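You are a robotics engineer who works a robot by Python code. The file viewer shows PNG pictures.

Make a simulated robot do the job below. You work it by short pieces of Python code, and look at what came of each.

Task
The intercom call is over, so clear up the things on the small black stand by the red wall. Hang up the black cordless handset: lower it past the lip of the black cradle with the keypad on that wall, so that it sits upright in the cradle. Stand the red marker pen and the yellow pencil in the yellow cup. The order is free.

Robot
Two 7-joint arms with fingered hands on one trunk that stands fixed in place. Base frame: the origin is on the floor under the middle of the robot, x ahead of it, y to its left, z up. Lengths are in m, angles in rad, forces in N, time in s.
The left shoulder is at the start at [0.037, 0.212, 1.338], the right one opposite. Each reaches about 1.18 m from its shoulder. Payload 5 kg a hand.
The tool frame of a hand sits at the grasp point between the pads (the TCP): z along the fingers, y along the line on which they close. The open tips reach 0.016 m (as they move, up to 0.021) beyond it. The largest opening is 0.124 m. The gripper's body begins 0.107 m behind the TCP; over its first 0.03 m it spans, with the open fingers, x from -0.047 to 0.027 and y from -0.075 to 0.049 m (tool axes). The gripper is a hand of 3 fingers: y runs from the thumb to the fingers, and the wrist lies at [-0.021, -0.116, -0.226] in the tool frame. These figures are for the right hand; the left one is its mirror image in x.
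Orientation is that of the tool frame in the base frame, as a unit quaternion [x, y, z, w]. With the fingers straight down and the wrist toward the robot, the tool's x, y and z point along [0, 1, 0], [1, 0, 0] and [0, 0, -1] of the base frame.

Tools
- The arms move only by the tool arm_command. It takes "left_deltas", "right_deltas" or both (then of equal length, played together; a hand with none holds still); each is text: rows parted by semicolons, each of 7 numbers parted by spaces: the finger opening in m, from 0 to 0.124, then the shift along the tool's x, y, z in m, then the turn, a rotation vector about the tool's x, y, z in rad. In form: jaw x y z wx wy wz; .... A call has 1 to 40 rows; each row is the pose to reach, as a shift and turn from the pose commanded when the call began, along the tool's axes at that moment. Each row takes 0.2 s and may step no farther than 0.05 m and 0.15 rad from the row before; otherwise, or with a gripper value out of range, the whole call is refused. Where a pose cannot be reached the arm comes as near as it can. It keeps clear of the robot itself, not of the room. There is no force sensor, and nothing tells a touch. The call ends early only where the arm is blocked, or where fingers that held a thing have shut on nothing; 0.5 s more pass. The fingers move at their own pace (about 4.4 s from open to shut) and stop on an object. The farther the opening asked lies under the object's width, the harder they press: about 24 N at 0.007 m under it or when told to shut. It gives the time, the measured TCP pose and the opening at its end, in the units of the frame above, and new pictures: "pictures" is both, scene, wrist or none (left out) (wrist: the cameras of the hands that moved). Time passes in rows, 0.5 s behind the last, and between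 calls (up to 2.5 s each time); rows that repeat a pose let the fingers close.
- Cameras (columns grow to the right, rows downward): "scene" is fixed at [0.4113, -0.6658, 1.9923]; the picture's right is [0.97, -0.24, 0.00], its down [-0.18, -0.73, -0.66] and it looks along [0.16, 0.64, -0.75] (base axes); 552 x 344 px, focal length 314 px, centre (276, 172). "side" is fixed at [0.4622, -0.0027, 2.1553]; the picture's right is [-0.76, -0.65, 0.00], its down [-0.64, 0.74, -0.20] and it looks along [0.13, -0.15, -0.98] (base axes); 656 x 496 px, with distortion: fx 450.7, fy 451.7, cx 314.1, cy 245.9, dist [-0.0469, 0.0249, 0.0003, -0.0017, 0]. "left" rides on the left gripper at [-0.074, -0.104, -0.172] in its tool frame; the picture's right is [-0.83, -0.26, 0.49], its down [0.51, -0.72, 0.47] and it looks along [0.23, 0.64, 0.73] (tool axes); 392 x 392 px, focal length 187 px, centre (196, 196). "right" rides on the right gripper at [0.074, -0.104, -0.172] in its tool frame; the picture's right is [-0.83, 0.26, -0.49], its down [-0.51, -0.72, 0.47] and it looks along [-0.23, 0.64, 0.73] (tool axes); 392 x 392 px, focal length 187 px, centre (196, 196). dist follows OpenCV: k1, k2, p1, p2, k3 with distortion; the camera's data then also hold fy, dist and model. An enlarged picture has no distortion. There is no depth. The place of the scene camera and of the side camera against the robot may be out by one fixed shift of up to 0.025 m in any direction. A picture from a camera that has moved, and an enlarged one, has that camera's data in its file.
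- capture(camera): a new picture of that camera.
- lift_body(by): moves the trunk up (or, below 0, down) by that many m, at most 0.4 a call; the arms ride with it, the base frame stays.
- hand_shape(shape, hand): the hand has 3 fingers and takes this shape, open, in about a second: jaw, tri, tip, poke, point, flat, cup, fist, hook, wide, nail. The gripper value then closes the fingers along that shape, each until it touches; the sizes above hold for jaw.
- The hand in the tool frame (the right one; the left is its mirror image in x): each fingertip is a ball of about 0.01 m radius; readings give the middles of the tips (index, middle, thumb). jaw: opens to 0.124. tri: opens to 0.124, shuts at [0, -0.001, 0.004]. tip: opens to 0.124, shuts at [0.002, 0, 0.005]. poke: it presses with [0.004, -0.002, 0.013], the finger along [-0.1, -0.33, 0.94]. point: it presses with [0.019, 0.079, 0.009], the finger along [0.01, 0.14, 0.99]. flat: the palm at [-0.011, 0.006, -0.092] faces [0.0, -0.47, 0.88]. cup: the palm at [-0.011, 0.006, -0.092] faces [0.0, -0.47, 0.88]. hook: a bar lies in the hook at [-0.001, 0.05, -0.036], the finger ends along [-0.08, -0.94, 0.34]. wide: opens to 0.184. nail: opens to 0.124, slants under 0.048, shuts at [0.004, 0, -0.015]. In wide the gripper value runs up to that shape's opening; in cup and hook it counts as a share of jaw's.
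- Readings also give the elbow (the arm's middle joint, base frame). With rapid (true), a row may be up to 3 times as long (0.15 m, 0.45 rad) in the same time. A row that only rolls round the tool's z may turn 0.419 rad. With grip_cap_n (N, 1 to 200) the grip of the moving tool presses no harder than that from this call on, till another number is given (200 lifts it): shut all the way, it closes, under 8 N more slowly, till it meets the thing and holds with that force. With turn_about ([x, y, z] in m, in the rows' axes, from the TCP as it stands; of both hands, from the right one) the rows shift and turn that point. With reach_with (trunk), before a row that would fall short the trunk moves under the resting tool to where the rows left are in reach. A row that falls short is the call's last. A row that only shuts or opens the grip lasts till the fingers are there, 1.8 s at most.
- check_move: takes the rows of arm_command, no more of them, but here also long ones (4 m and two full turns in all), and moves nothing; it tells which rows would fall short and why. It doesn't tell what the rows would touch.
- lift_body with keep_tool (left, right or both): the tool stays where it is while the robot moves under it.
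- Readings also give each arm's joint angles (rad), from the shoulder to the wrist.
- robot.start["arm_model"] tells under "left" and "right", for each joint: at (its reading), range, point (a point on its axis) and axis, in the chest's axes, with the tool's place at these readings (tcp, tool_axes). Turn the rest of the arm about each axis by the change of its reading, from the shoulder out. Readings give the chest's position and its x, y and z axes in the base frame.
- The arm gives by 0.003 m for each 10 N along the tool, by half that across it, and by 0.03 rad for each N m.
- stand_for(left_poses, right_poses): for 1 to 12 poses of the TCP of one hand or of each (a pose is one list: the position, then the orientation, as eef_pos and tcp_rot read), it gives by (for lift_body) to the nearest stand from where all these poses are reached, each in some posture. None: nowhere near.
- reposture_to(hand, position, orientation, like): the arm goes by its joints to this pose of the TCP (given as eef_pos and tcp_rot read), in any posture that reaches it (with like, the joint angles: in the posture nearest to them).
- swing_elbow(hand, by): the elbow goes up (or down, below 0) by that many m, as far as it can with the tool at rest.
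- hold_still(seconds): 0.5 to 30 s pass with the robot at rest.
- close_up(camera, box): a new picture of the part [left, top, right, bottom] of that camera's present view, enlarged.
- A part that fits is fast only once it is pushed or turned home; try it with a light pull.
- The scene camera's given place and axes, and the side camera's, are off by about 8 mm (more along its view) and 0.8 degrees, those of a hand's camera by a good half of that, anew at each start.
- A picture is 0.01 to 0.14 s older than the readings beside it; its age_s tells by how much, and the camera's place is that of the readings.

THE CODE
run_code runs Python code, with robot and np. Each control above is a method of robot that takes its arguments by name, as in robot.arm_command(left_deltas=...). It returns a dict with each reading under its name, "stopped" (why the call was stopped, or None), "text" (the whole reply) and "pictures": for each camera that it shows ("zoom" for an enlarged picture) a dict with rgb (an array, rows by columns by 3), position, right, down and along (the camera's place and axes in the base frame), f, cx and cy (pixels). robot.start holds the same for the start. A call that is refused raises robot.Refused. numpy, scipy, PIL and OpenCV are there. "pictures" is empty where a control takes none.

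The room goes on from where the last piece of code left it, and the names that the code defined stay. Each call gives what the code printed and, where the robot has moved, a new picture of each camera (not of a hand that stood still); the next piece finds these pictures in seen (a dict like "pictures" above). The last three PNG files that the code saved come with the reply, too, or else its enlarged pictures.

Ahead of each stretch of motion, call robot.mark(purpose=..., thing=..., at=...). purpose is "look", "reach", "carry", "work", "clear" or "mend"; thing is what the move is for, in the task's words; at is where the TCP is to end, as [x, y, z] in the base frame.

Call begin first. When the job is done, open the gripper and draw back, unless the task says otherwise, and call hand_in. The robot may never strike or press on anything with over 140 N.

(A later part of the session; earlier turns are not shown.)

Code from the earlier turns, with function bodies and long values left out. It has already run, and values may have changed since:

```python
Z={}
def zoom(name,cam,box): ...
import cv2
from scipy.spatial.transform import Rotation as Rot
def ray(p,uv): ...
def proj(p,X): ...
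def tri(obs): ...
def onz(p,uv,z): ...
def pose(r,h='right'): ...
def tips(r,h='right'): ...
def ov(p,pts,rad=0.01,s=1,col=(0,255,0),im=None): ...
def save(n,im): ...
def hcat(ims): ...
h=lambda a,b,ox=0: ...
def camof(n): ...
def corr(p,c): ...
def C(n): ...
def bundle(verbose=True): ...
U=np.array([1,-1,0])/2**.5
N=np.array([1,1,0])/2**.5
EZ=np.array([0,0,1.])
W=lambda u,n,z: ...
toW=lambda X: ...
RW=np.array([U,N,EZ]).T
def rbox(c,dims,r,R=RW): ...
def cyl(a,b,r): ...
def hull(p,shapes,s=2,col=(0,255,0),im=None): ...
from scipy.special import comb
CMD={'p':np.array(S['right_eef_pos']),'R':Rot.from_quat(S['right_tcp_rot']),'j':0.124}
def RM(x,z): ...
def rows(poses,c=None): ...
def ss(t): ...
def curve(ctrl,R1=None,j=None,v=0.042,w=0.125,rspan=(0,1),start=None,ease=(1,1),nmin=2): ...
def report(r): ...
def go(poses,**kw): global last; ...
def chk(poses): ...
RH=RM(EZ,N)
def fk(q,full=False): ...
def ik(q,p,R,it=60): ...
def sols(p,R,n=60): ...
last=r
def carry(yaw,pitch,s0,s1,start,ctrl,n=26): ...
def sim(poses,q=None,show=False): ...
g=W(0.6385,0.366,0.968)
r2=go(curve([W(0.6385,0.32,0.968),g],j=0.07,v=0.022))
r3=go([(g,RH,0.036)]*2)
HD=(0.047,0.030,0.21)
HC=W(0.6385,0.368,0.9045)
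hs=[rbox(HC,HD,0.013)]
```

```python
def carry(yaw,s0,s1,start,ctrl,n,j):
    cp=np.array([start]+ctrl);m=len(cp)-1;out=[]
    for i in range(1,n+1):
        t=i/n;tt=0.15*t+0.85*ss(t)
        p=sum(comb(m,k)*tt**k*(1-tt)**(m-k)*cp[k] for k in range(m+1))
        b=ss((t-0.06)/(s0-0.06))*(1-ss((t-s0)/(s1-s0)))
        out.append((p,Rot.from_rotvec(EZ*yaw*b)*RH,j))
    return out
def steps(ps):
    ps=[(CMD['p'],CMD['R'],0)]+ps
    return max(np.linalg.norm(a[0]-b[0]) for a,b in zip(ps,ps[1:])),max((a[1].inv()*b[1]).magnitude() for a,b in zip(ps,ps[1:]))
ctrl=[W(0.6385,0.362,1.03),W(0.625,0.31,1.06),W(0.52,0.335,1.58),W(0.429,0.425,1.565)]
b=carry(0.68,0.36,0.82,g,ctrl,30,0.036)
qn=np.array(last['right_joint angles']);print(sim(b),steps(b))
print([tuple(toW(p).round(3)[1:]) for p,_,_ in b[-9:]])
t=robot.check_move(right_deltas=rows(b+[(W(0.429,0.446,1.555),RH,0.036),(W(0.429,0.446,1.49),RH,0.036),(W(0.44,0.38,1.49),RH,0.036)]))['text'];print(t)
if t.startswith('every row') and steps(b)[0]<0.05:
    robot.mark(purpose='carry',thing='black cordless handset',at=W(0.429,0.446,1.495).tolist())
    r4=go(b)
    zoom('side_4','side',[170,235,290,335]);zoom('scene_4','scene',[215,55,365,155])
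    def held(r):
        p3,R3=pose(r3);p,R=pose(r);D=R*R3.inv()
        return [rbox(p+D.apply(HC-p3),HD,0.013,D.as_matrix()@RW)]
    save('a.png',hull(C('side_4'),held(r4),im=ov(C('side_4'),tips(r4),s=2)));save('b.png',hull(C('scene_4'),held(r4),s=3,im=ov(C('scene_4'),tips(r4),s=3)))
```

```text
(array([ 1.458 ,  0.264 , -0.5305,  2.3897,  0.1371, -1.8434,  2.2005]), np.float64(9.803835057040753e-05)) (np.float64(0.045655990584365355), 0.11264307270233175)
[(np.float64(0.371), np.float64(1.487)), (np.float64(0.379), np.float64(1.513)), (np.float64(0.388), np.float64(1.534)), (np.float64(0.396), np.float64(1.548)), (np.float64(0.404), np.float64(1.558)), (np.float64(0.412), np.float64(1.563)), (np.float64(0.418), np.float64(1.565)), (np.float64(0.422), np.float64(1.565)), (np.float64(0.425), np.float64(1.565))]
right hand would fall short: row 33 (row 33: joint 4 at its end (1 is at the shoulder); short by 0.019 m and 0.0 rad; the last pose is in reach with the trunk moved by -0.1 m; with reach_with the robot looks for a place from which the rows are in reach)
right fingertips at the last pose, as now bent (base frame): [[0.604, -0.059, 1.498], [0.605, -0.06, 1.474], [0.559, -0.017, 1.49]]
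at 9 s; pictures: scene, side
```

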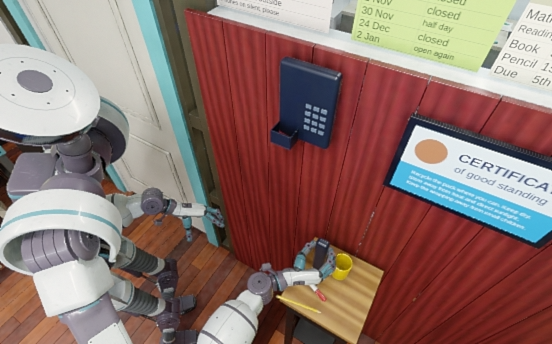

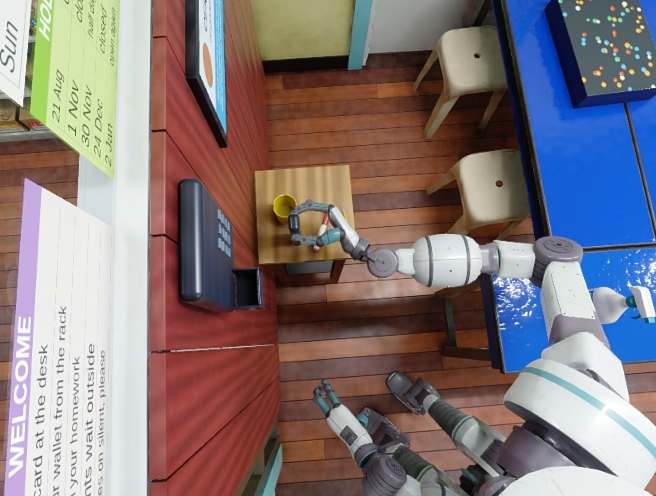

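```python
yawR=lambda a:Rot.from_rotvec(EZ*a)
t=robot.check_move(right_deltas=rows(b+[(W(0.429,0.446,1.555),RH,0.036),(W(0.429,0.446,1.49),RH,0.036),(W(0.429,0.42,1.50),RH,0.036),(W(0.44,0.385,1.51),yawR(0.25)*RH,0.036)]))['text'];print(t)
def held(r):
    p3,R3=pose(r3);p,R=pose(r);D=R*R3.inv()
    return [rbox(p+D.apply(HC-p3),HD,0.013,D.as_matrix()@RW)]
if t.startswith('every row'):
    robot.mark(purpose='carry',thing='black cordless handset',at=W(0.429,0.446,1.495).tolist())
    r4=go(b)
    zoom('side_4','side',[170,235,290,335]);zoom('scene_4','scene',[215,55,365,155])
    save('a.png',hull(C('side_4'),held(r4),im=ov(C('side_4'),tips(r4),s=2)));save('b.png',hull(C('scene_4'),held(r4),s=3,im=ov(C('scene_4'),tips(r4),s=3)))
```

```text
every row is in reach
right fingertips at the last pose, as now bent (base frame): [[0.611, -0.049, 1.518], [0.612, -0.05, 1.494], [0.557, -0.019, 1.51]]
t 16.2 stopped None W [0.4306 0.4252 1.5644] err [ 0.0016  0.0002 -0.0006] rot err [-0.0018 -0.0013  0.0005] gap 0.041
 q [1.473, 0.284, -0.55, 2.386, 0.148, -1.838, 2.231] elbow [0.4804, -0.3282, 1.1963] tips [[0.0073, 0.0291, 0.0044], [-0.0156, 0.0301, 0.0049], [0.0003, -0.0331, 0.0033]] chest [0.0188, 0.0005, 1.3429]
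side_4 (502, 656, 3) 2254.1 749.9 54.7
scene_4 (344, 552, 3) 1080.8 227.8 402.5
at 16 s; pictures: scene, right, side, a.png, b.png
```

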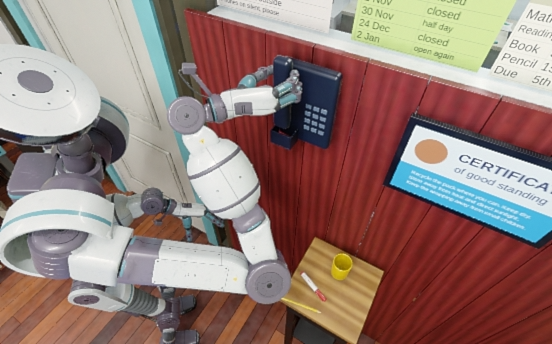

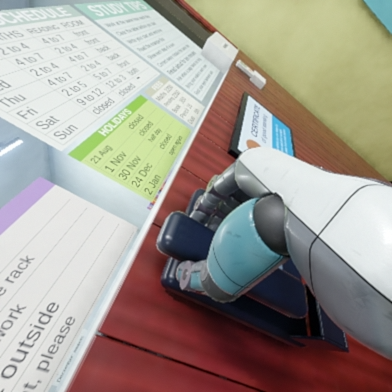

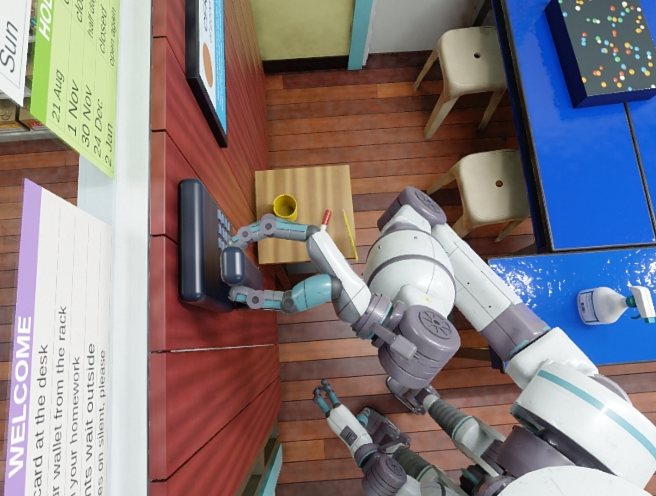

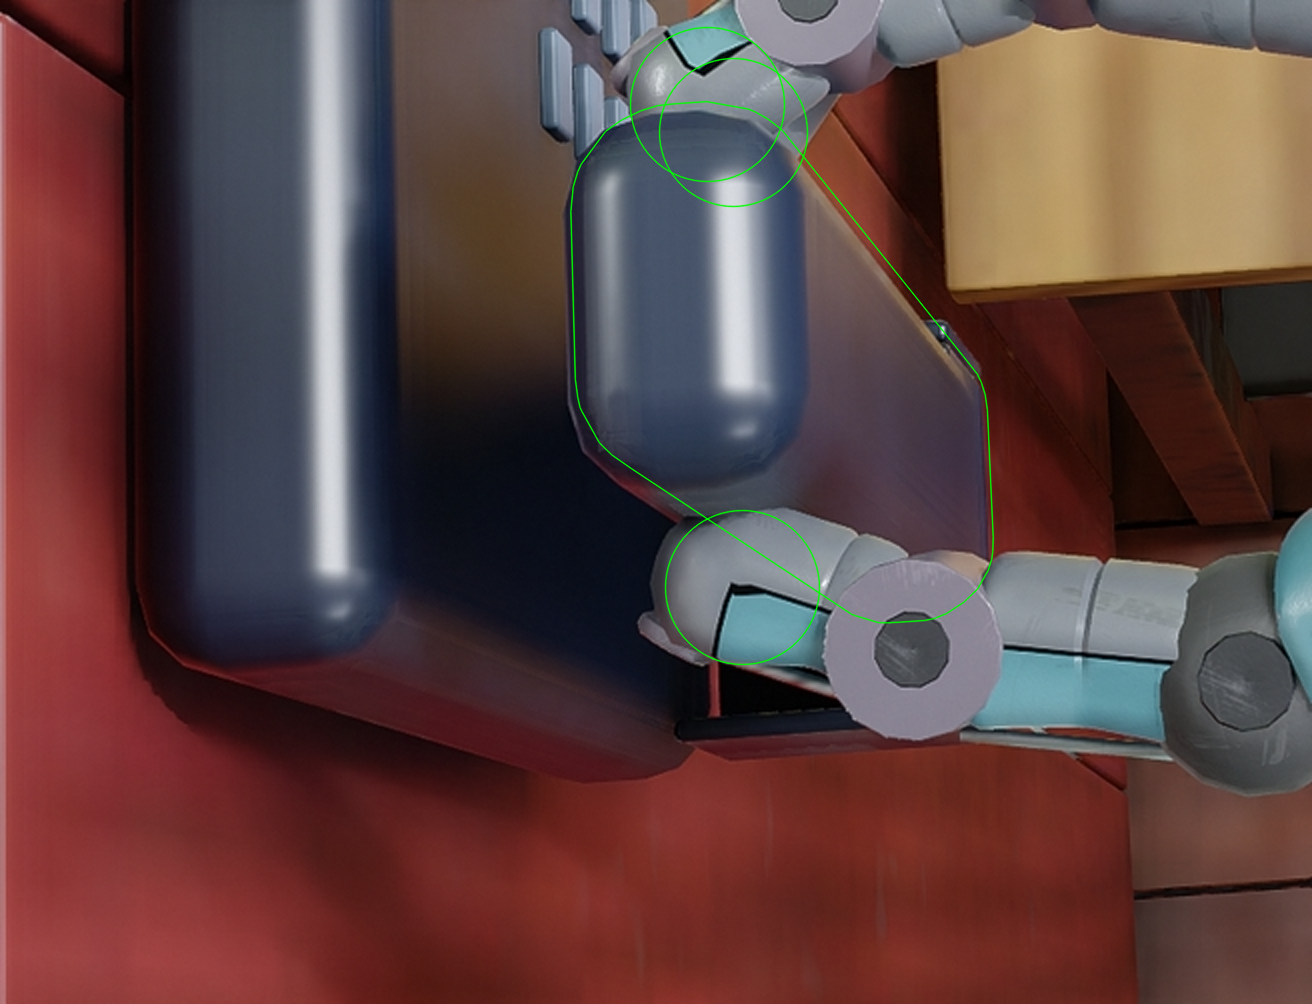

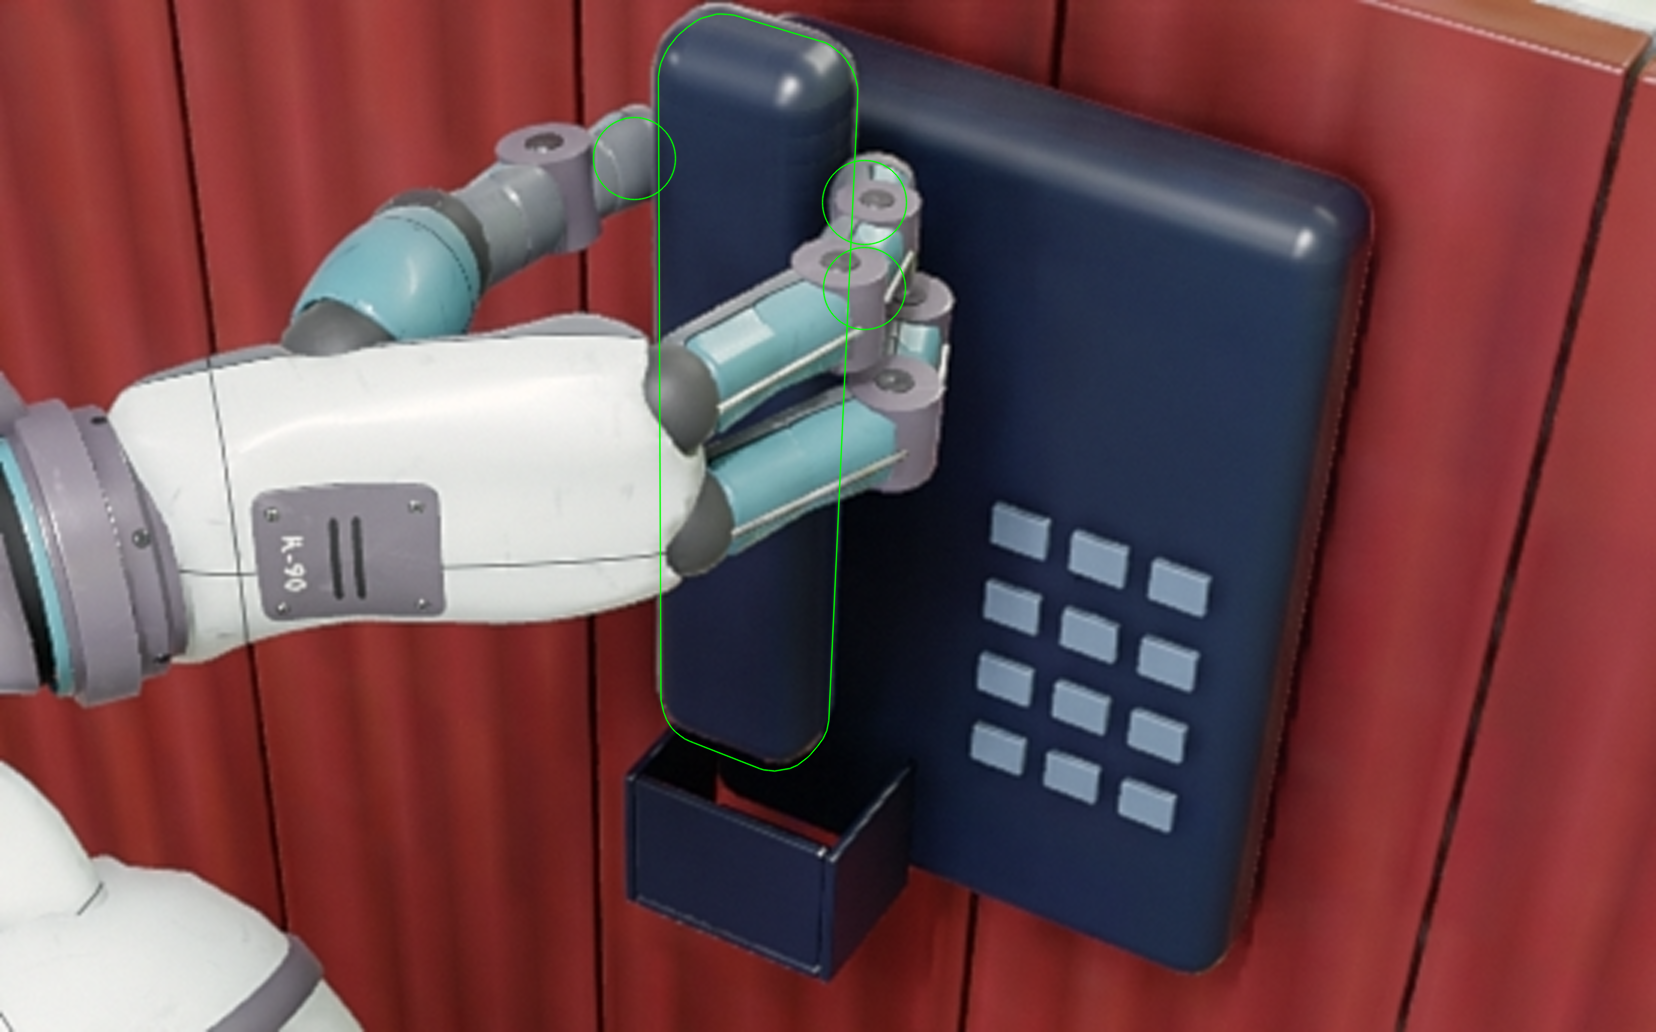

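```python
def onpl(p,uv,nv,c):
    o,d=ray(p,uv);return o+d*(c-o@nv)/(d@nv)
p=C('side_pocket')
for uv in [(268,190),(273,383),(238,155),(246,393)]: print(uv,toW(onpl(p,uv,N,0.472)))
for uv in [(272,188),(400,182),(242,164),(405,153)]: print(uv,toW(onpl(p,uv,U,0.4594)))
p=C('scene_pocket')
for uv in [h(541,545),h(633,427),h(545,398),h(639,288)]: print(uv,toW(onpl(p,uv,U,0.463)))
zoom('r_4','right',[235,235,365,365])
save('a.png',hull(C('r_4'),held(r4)))
im=Z['side_pocket']['rgb'];save('b.png',cv2.resize((255*(im[120:430,220:470]/255.)**0.5).astype(np.uint8),None,fx=3,fy=3,interpolation=cv2.INTER_CUBIC))
```

```text
(268, 190) [0.459  0.472  1.3236]
(273, 383) [0.4023 0.472  1.327 ]
(238, 155) [0.462  0.472  1.3709]
(246, 393) [0.3964 0.472  1.3711]
(272, 188) [0.4594 0.4707 1.324 ]
(400, 182) [0.4594 0.434  1.318 ]
(242, 164) [0.4594 0.471  1.3709]
(405, 153) [0.4594 0.426  1.3698]
(270.5, 272.5) [0.463  0.4234 1.3215]
(316.5, 213.5) [0.463  0.4724 1.322 ]
(272.5, 199.0) [0.463  0.4219 1.3724]
(319.5, 144.0) [0.463  0.4703 1.3705]
r_4 (392, 392, 3) 564.5 -117.6 -117.6
at 16 s; pictures: a.png, b.png
```

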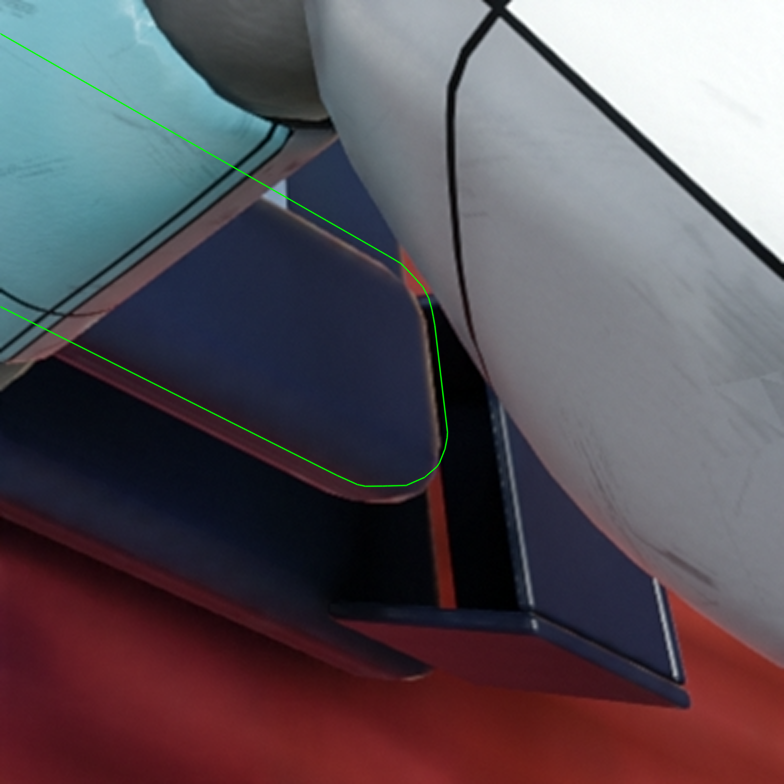

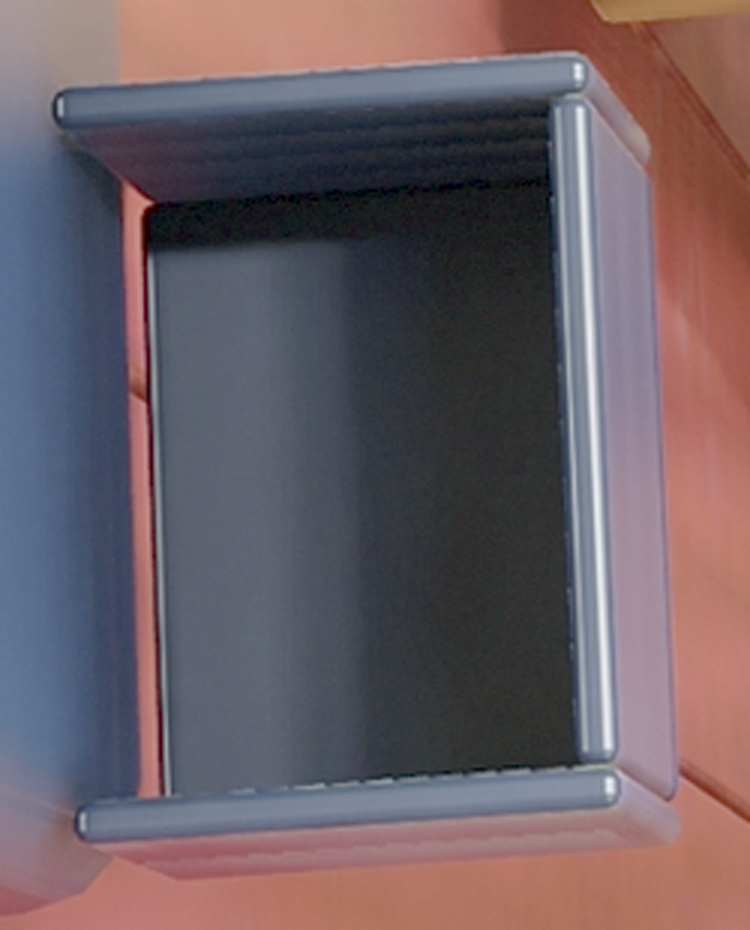

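```python
e=W(0.428,0.4435,1.4925)
ps=curve([W(0.428,0.4465,1.563),W(0.428,0.4445,1.563),W(0.428,0.4435,1.54),e],v=0.012)
print([toW(p).round(4).tolist() for p,_,_ in ps])
robot.mark(purpose='carry',thing='black cordless handset',at=e.tolist())
r5=go(ps)
zoom('side_5','side',[170,235,290,335]);zoom('scene_5','scene',[215,55,365,155]);zoom('r_5','right',[140,170,340,370])
save('a.png',hull(C('side_5'),held(r5),im=ov(C('side_5'),tips(r5),s=2)));save('b.png',hull(C('scene_5'),held(r5),s=3,im=ov(C('scene_5'),tips(r5),s=3)));save('c.png',hull(C('r_5'),held(r5)))
```

```text
[[0.4288, 0.4287, 1.5646], [0.4285, 0.436, 1.5635], [0.4281, 0.443, 1.5559], [0.428, 0.4438, 1.5449], [0.428, 0.4438, 1.5337], [0.428, 0.4437, 1.5226], [0.428, 0.4436, 1.5115], [0.428, 0.4435, 1.502], [0.428, 0.4435, 1.4957], [0.428, 0.4435, 1.4925]]
t 18.5 stopped None W [0.4294 0.4444 1.4929] err [0.0014 0.0009 0.0004] rot err [-0.0031  0.0018  0.0008] gap 0.041
 q [1.328, 0.328, -0.641, 2.424, 0.03, -1.733, 2.281] elbow [0.4493, -0.344, 1.1359] tips [[0.0073, 0.0291, 0.0044], [-0.0156, 0.0301, 0.0049], [0.0003, -0.0331, 0.0033]] chest [0.0186, 0.0003, 1.3432]
side_5 (502, 656, 3) 2254.1 749.9 54.7
scene_5 (344, 552, 3) 1080.8 227.8 402.5
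r_5 (392, 392, 3) 366.9 109.8 51.0
at 19 s; pictures: scene, right, side, a.png, b.png, c.png
```

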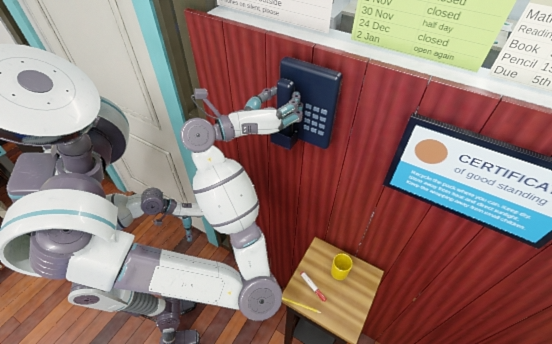

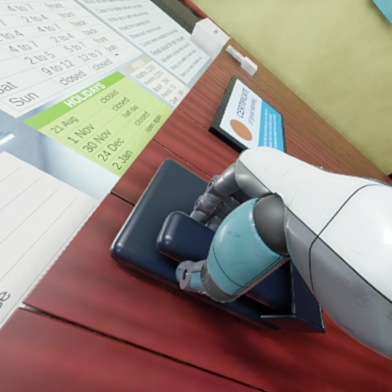

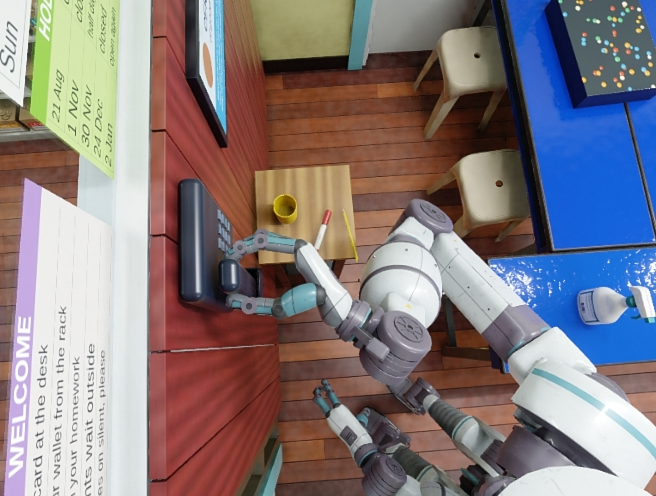

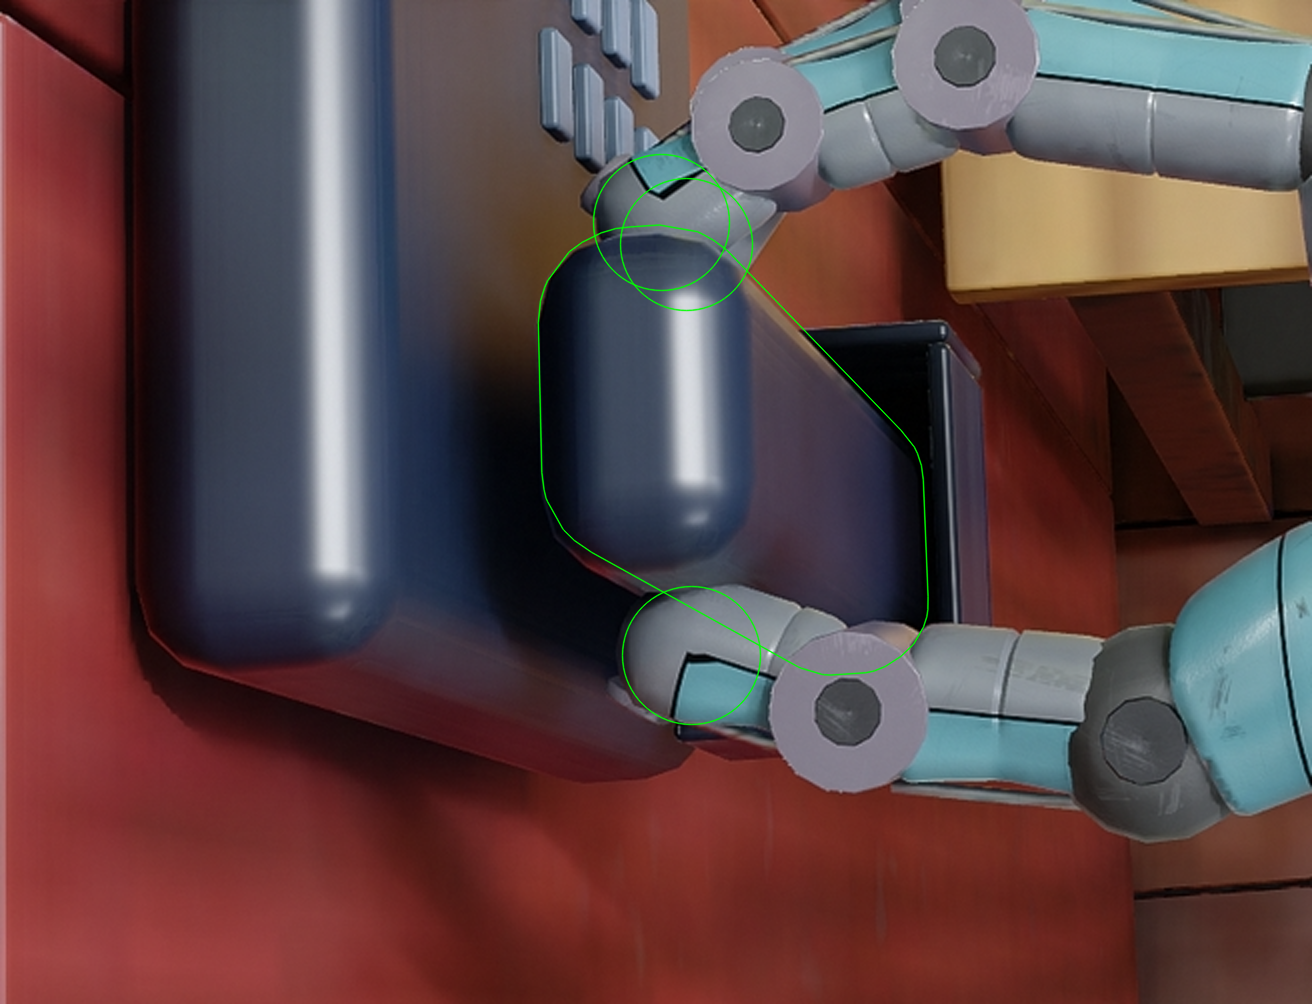

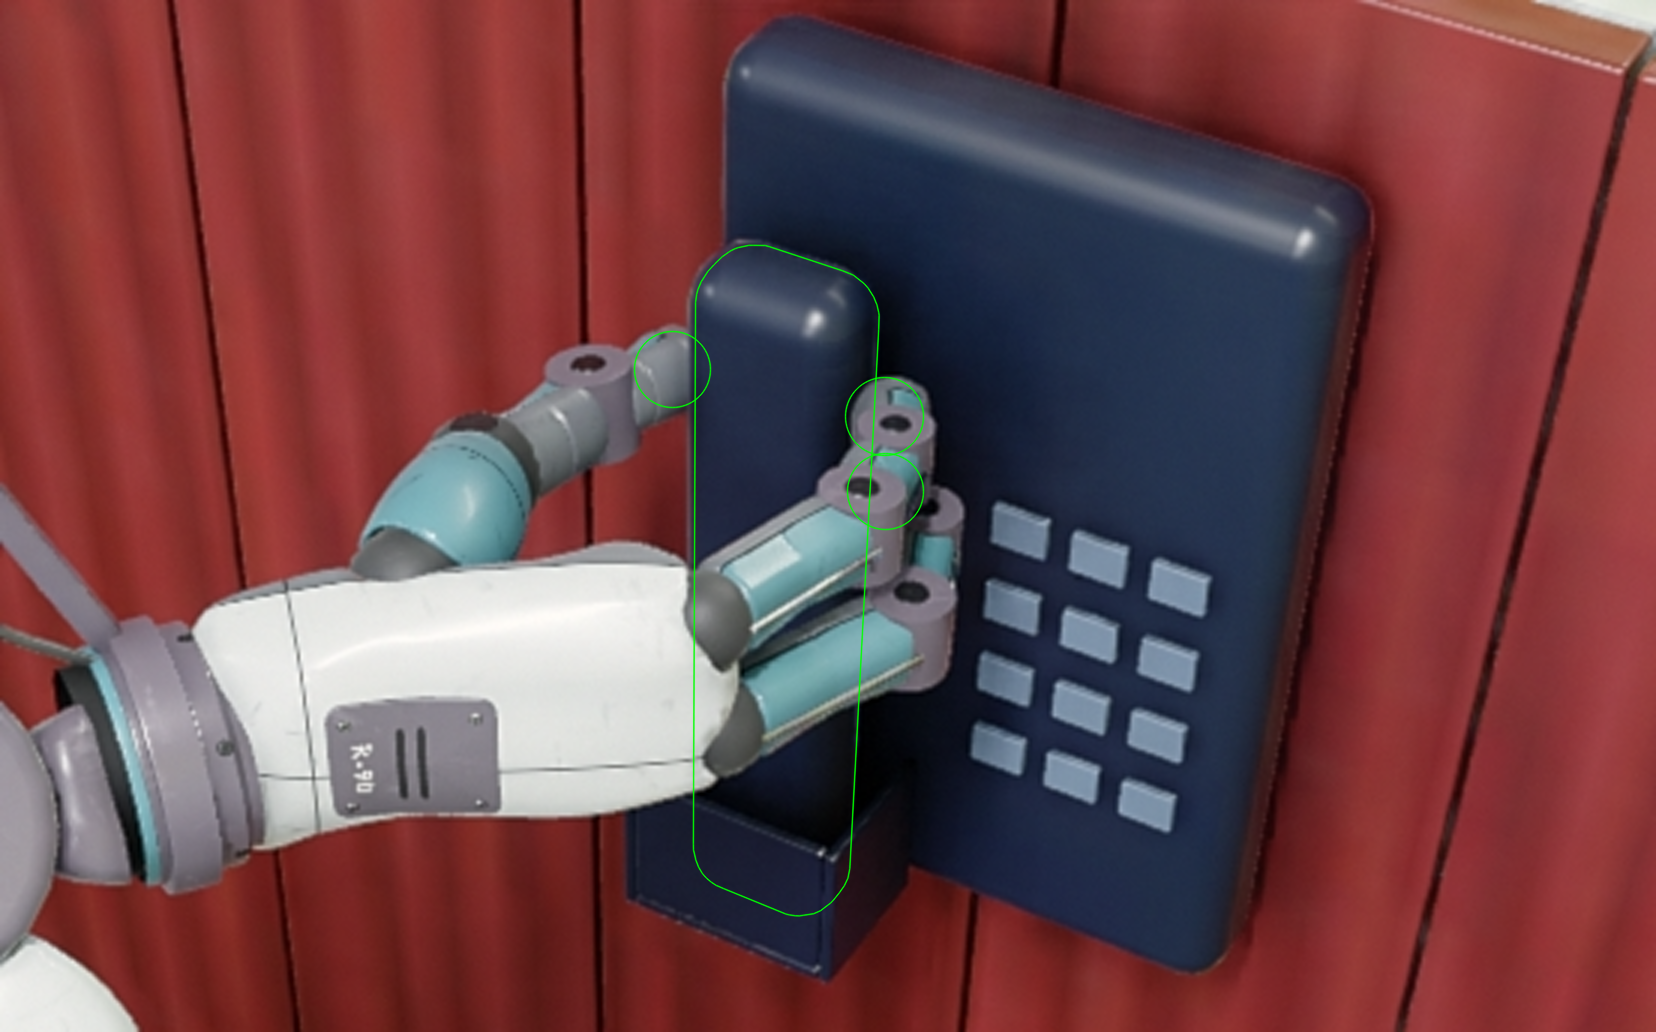

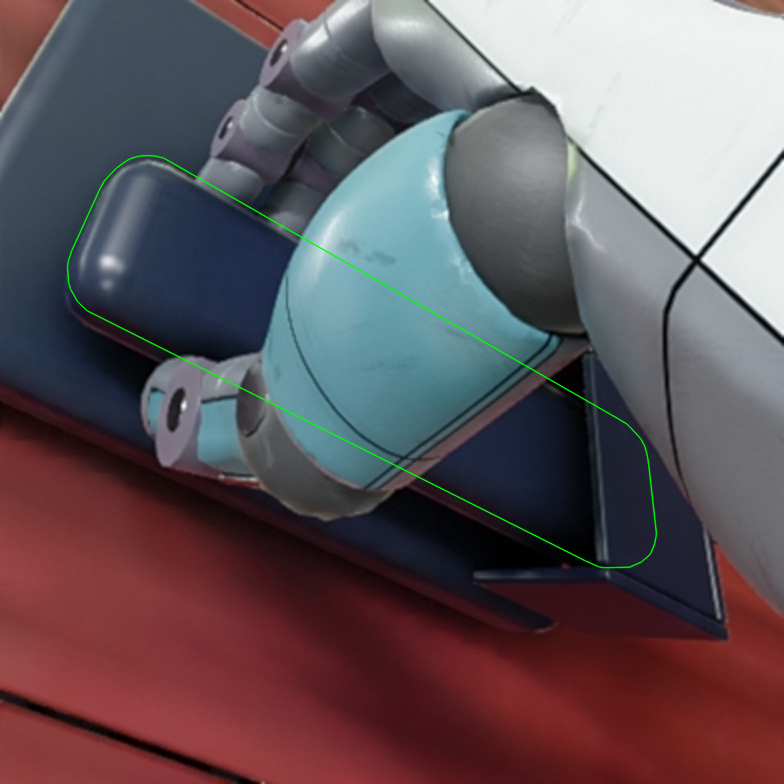

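```python
zoom('side_p','side',[270,185,380,268])
robot.mark(purpose='clear',thing='black cordless handset',at=W(0.46,0.365,1.50).tolist())
op=[(CMD['p'],RH,0.072)]
wd=curve([W(0.428,0.42,1.497),W(0.428,0.39,1.505),W(0.46,0.365,1.50)],yawR(0.35)*RH,0.085,v=0.022,rspan=(0.15,1))
t=robot.check_move(right_deltas=rows(op+wd))['text'];print(t,steps(op+wd),len(wd))
if t.startswith('every row'):
    r6=go(op+wd)
    zoom('side_6','side',[170,235,290,335]);zoom('scene_6','scene',[215,55,365,155])
    save('a.png',hull(C('side_6'),held(r5),s=1));save('b.png',hull(C('scene_6'),held(r5),s=2))
save('c.png',ov(C('side_p'),[],s=2))
```

```text
side_p (502, 656, 3) 2682.3 262.4 366.3
every row is in reach
right fingertips at the last pose, as now bent (base frame): [[0.612, -0.075, 1.508], [0.613, -0.075, 1.484], [0.555, -0.05, 1.5]] (np.float64(0.018951081655989924), 0.10665447496517722) 7
t 21.8 stopped None W [0.4602 0.3654 1.4997] err [ 0.0002  0.0004 -0.0003] rot err [-0.0002  0.0039  0.0009] gap 0.0827
 q [1.15, 0.546, -0.243, 2.466, 0.651, -1.372, 2.108] elbow [0.377, -0.4545, 1.0978] tips [[0.0088, 0.0522, 0.0044], [-0.0158, 0.0515, 0.0049], [0.0004, -0.0525, 0.003]] chest [0.0186, 0.0004, 1.3432]
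side_6 (502, 656, 3) 2254.1 749.9 54.7
scene_6 (344, 552, 3) 1080.8 227.8 402.5
at 22 s; pictures: scene, right, side, a.png, b.png, c.png
```

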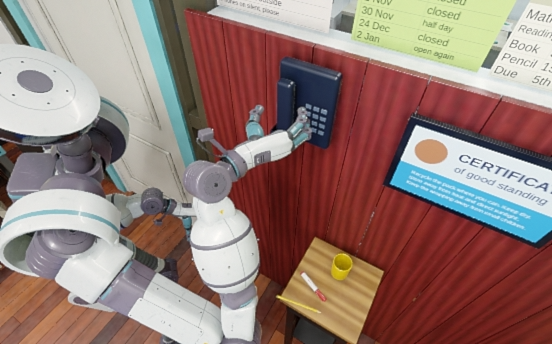

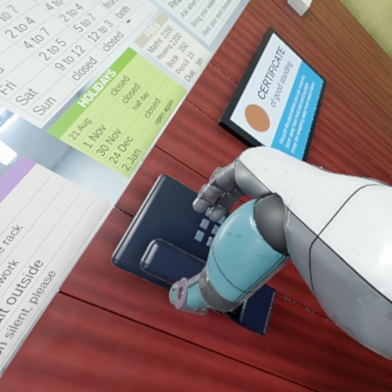

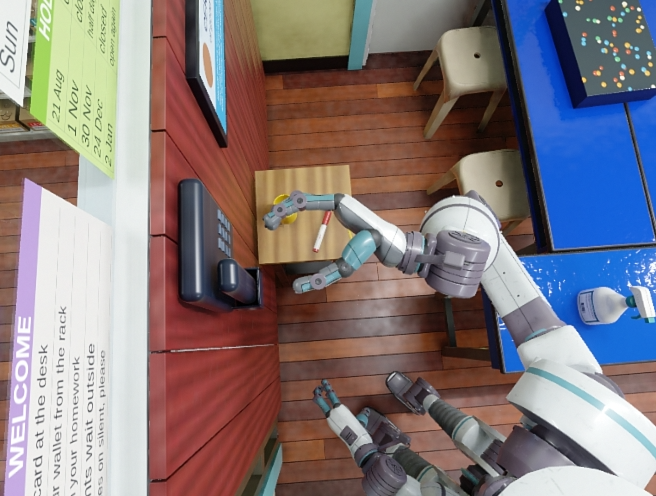

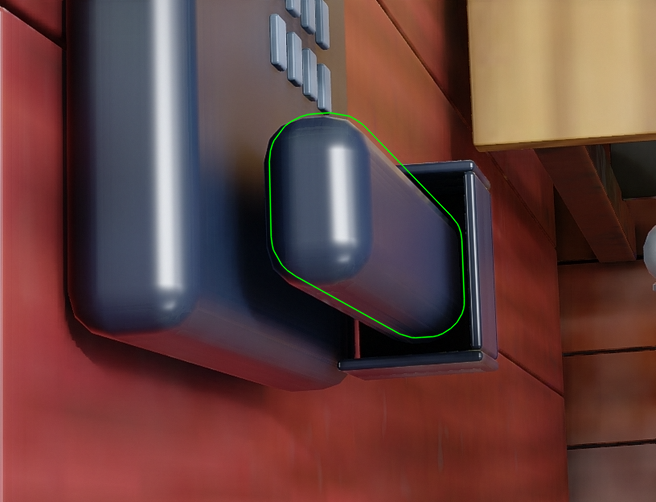

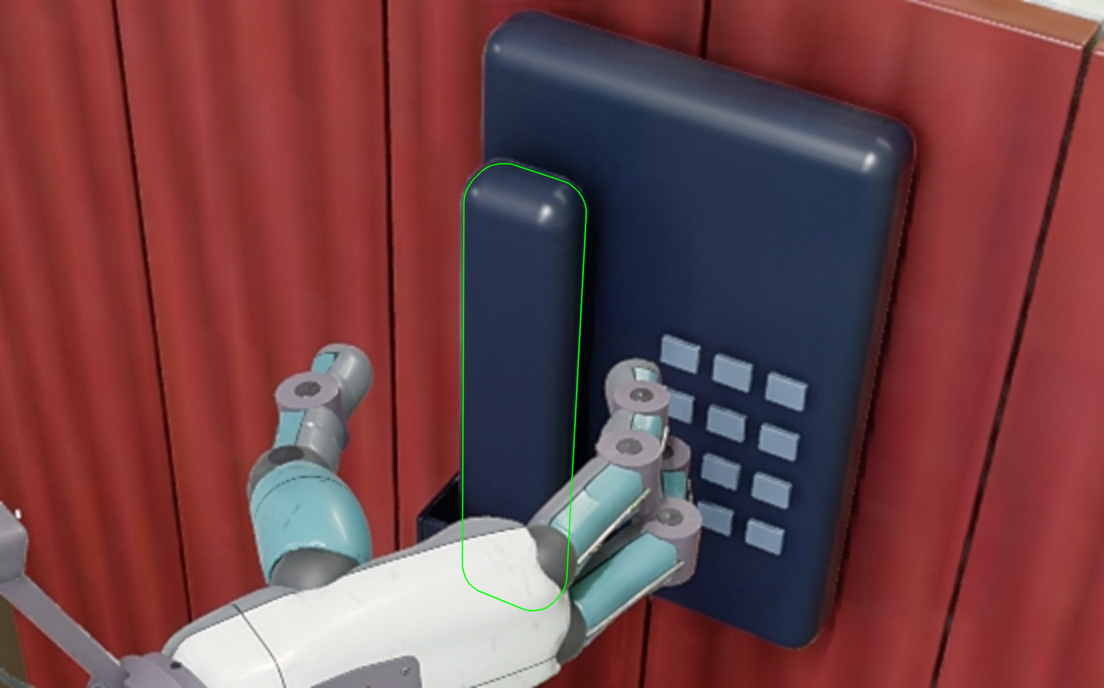

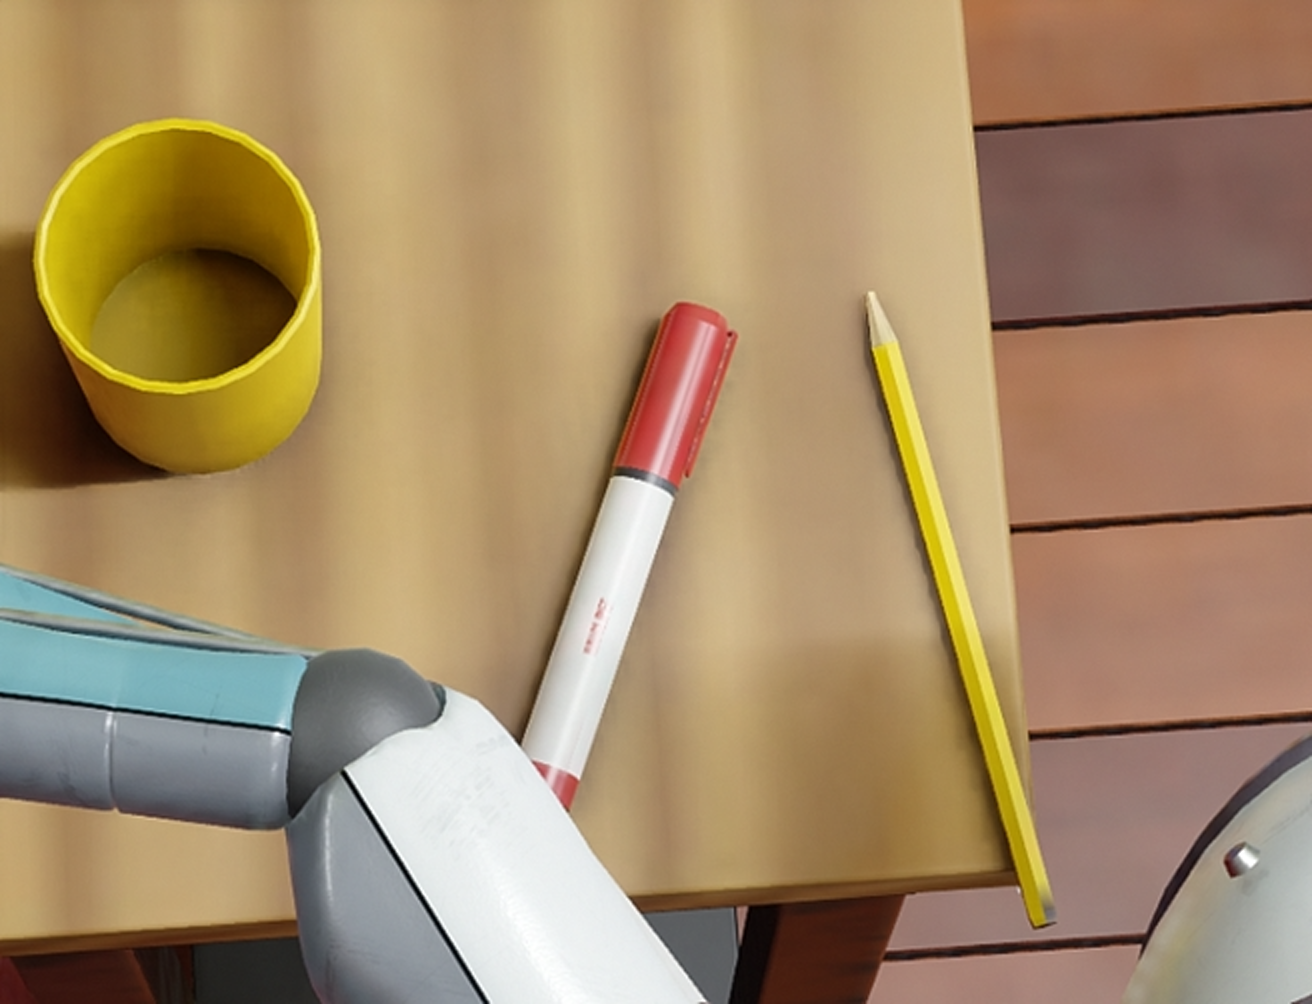

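```python
p=C('side_p');ZT=0.7995
p0,p1=onz(p,h(1043,924),ZT+0.004),onz(p,h(871,292),ZT+0.004)
print(toW(p0),toW(p1),'edge',toW(onz(p,h(1010,520),ZT)),toW(onz(p,h(1029,735),ZT)),toW(onz(p,h(975,130),ZT)))
dp=(p0-p1)/np.linalg.norm(p0-p1);RP=RM(dp,-EZ)
for s_ in (0.05,0.085,0.1,0.12): print(s_,toW(p1+dp*s_))
gp=p1+dp*0.095
ps=curve([W(0.56,0.31,1.38),gp+EZ*0.25,gp+EZ*0.055],RP,0.02,rspan=(0.05,0.85))
qn=np.array(last['right_joint angles']);q,_=sim(ps,show=True);print(len(ps),steps(ps))
chk(ps+[(gp,RP,0.02),(gp+EZ*0.08,RP,0.02),(W(0.718,0.394,1.03),yawR(0.6)*RH,0),(W(0.718,0.394,0.93),yawR(0.6)*RH,0)])
```

```text
[0.5536 0.1896 0.8035] [0.7226 0.2189 0.8035] edge [0.6602 0.188  0.7995] [0.6034 0.1883 0.7995] [0.7658 0.1876 0.7995]
0.05 [0.6733 0.2104 0.8035]
0.085 [0.6389 0.2044 0.8035]
0.1 [0.6241 0.2018 0.8035]
0.12 [0.6044 0.1984 0.8035]
[0.468 0.361 1.49 ] [ 1.11  0.57 -0.22  2.47  0.66 -1.34  2.09] 0.0 [ 0.36 -0.46  1.09]
[0.482 0.352 1.469] [ 1.03  0.6  -0.18  2.47  0.69 -1.28  2.05] 0.0 [ 0.34 -0.48  1.07]
[0.501 0.338 1.436] [ 0.92  0.69 -0.12  2.45  0.8  -1.14  1.91] 0.0 [ 0.29 -0.51  1.06]
[0.518 0.326 1.402] [ 0.82  0.78 -0.07  2.41  0.94 -1.01  1.73] 0.0 [ 0.25 -0.55  1.06]
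[0.531 0.315 1.372] [ 0.75  0.87 -0.05  2.37  1.09 -0.9   1.54] 0.0 [ 0.21 -0.58  1.08]
[0.541 0.305 1.343] [ 0.69  0.94 -0.04  2.32  1.23 -0.83  1.33] 0.0 [ 0.19 -0.6   1.09]
[0.551 0.296 1.317] [ 0.66  1.   -0.05  2.28  1.37 -0.79  1.12] 0.0 [ 0.17 -0.61  1.11]
[0.559 0.288 1.291] [ 0.65  1.04 -0.06  2.23  1.48 -0.8   0.91] 0.0 [ 0.16 -0.62  1.12]
[0.566 0.28  1.266] [ 0.64  1.06 -0.08  2.19  1.57 -0.83  0.73] 0.0 [ 0.16 -0.63  1.13]
[0.573 0.273 1.241] [ 0.64  1.07 -0.1   2.16  1.63 -0.87  0.56] 0.0 [ 0.16 -0.63  1.13]
[0.58  0.266 1.216] [ 0.65  1.08 -0.13  2.13  1.66 -0.93  0.42] 0.0 [ 0.16 -0.63  1.14]
[0.586 0.259 1.191] [ 0.67  1.08 -0.16  2.1   1.67 -0.98  0.29] 0.0 [ 0.16 -0.63  1.14]
[0.592 0.252 1.165] [ 0.68  1.08 -0.19  2.08  1.67 -1.03  0.18] 0.0 [ 0.16 -0.63  1.14]
[0.597 0.245 1.138] [ 0.69  1.08 -0.23  2.06  1.65 -1.07  0.07] 0.0 [ 0.16 -0.63  1.14]
[0.603 0.238 1.11 ] [ 0.7   1.08 -0.27  2.05  1.62 -1.11 -0.03] 0.0 [ 0.17 -0.63  1.14]
[0.608 0.231 1.08 ] [ 0.71  1.08 -0.31  2.04  1.57 -1.14 -0.12] 0.0 [ 0.17 -0.63  1.14]
[0.614 0.224 1.046] [ 0.71  1.08 -0.36  2.03  1.51 -1.16 -0.21] 0.0 [ 0.17 -0.63  1.14]
[0.619 0.217 1.007] [ 0.7   1.07 -0.41  2.02  1.44 -1.16 -0.3 ] 0.0 [ 0.17 -0.62  1.13]
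[0.623 0.211 0.967] [ 0.67  1.06 -0.45  2.01  1.38 -1.15 -0.37] 0.0 [ 0.16 -0.62  1.12]
[0.627 0.206 0.927] [ 0.63  1.05 -0.46  1.97  1.35 -1.1  -0.42] 0.0 [ 0.15 -0.62  1.11]
[0.628 0.204 0.893] [ 0.59  1.04 -0.48  1.94  1.33 -1.06 -0.46] 0.0 [ 0.15 -0.61  1.1 ]
[0.629 0.203 0.87 ] [ 0.57  1.02 -0.49  1.91  1.32 -1.03 -0.49] 0.0 [ 0.14 -0.61  1.09]
[0.629 0.203 0.859] [ 0.56  1.01 -0.5   1.9   1.31 -1.02 -0.5 ] 0.0 [ 0.14 -0.61  1.09]
23 (np.float64(0.0403216360769182), 0.12001281427841333)
every row is in reach
right fingertips at the last pose, as now bent (base frame): [[0.838, -0.234, 0.939], [0.838, -0.234, 0.914], [0.735, -0.216, 0.93]]
at 22 s; pictures: scene, side
```

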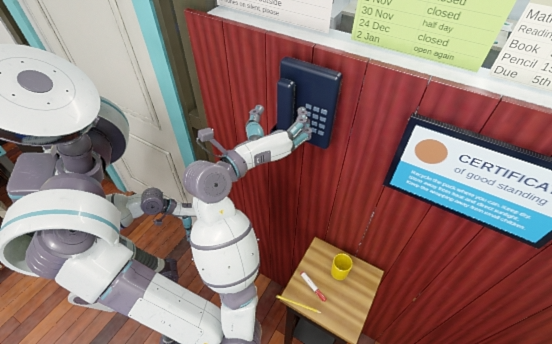

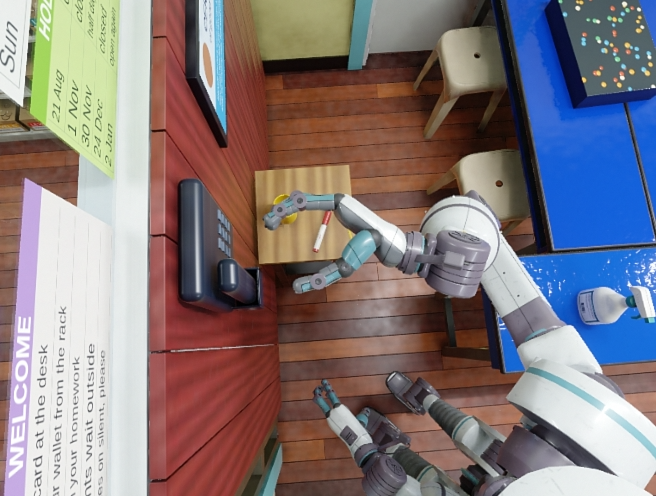

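```python
gp=p1+dp*0.088
robot.mark(purpose='reach',thing='yellow pencil',at=gp.tolist())
r=robot.hand_shape(shape='nail',hand='right');report(r)
ps=curve([W(0.56,0.31,1.38),gp+EZ*0.25,gp+EZ*0.035],RP,0.018,rspan=(0.05,0.85))
r7=go(ps)
def look(tag,r,sh=[]):
    zoom('side_'+tag,'side',[290,195,400,278]);zoom('scene_'+tag,'scene',[255,270,347,328]);zoom('l_'+tag,'left',[315,55,385,125]);zoom('r_'+tag,'right',[150,190,270,310])
    f=lambda n:hull(C(n+'_'+tag),sh,im=ov(C(n+'_'+tag),tips(r),s=2))
    save('a.png',f('side'));save('b.png',f('scene'));save('c.png',hcat([f('l'),f('r')]))
look('7',r7,[cyl(p0,p1,0.004)])
```

```text
t 22.7 stopped None W [0.46   0.3653 1.4998] err [ 0.      0.0003 -0.0002] rot err [-0.0022  0.0043 -0.0011] gap 0.1107
 q [1.15, 0.545, -0.243, 2.468, 0.649, -1.374, 2.11] elbow [0.3736, -0.4517, 1.098] tips [[0.0001, 0.0704, 0.0032], [-0.0126, -0.0042, -0.0516], [-0.0006, -0.0722, 0.0024]] chest [0.0184, 0.0004, 1.3432]
t 27.9 stopped None W [0.6359 0.2039 0.8385] err [ 0. -0. -0.] rot err [-0.0019  0.0006  0.004 ] gap 0.0182
 q [0.543, 0.974, -0.48, 1.852, 1.297, -1.019, -0.543] elbow [0.1412, -0.5997, 1.0736] tips [[0.0053, 0.0189, -0.0152], [-0.0133, -0.0044, -0.0572], [0.0025, -0.02, -0.0161]] chest [0.0186, 0.0003, 1.3432]
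side_7 (502, 656, 3) 2682.3 143.2 306.8
scene_7 (344, 552, 3) 1863.5 127.7 -581.2
l_7 (392, 392, 3) 1048.4 -666.4 789.6
r_7 (392, 392, 3) 611.6 150.3 19.6
at 28 s; pictures: scene, right, side, a.png, b.png, c.png
```

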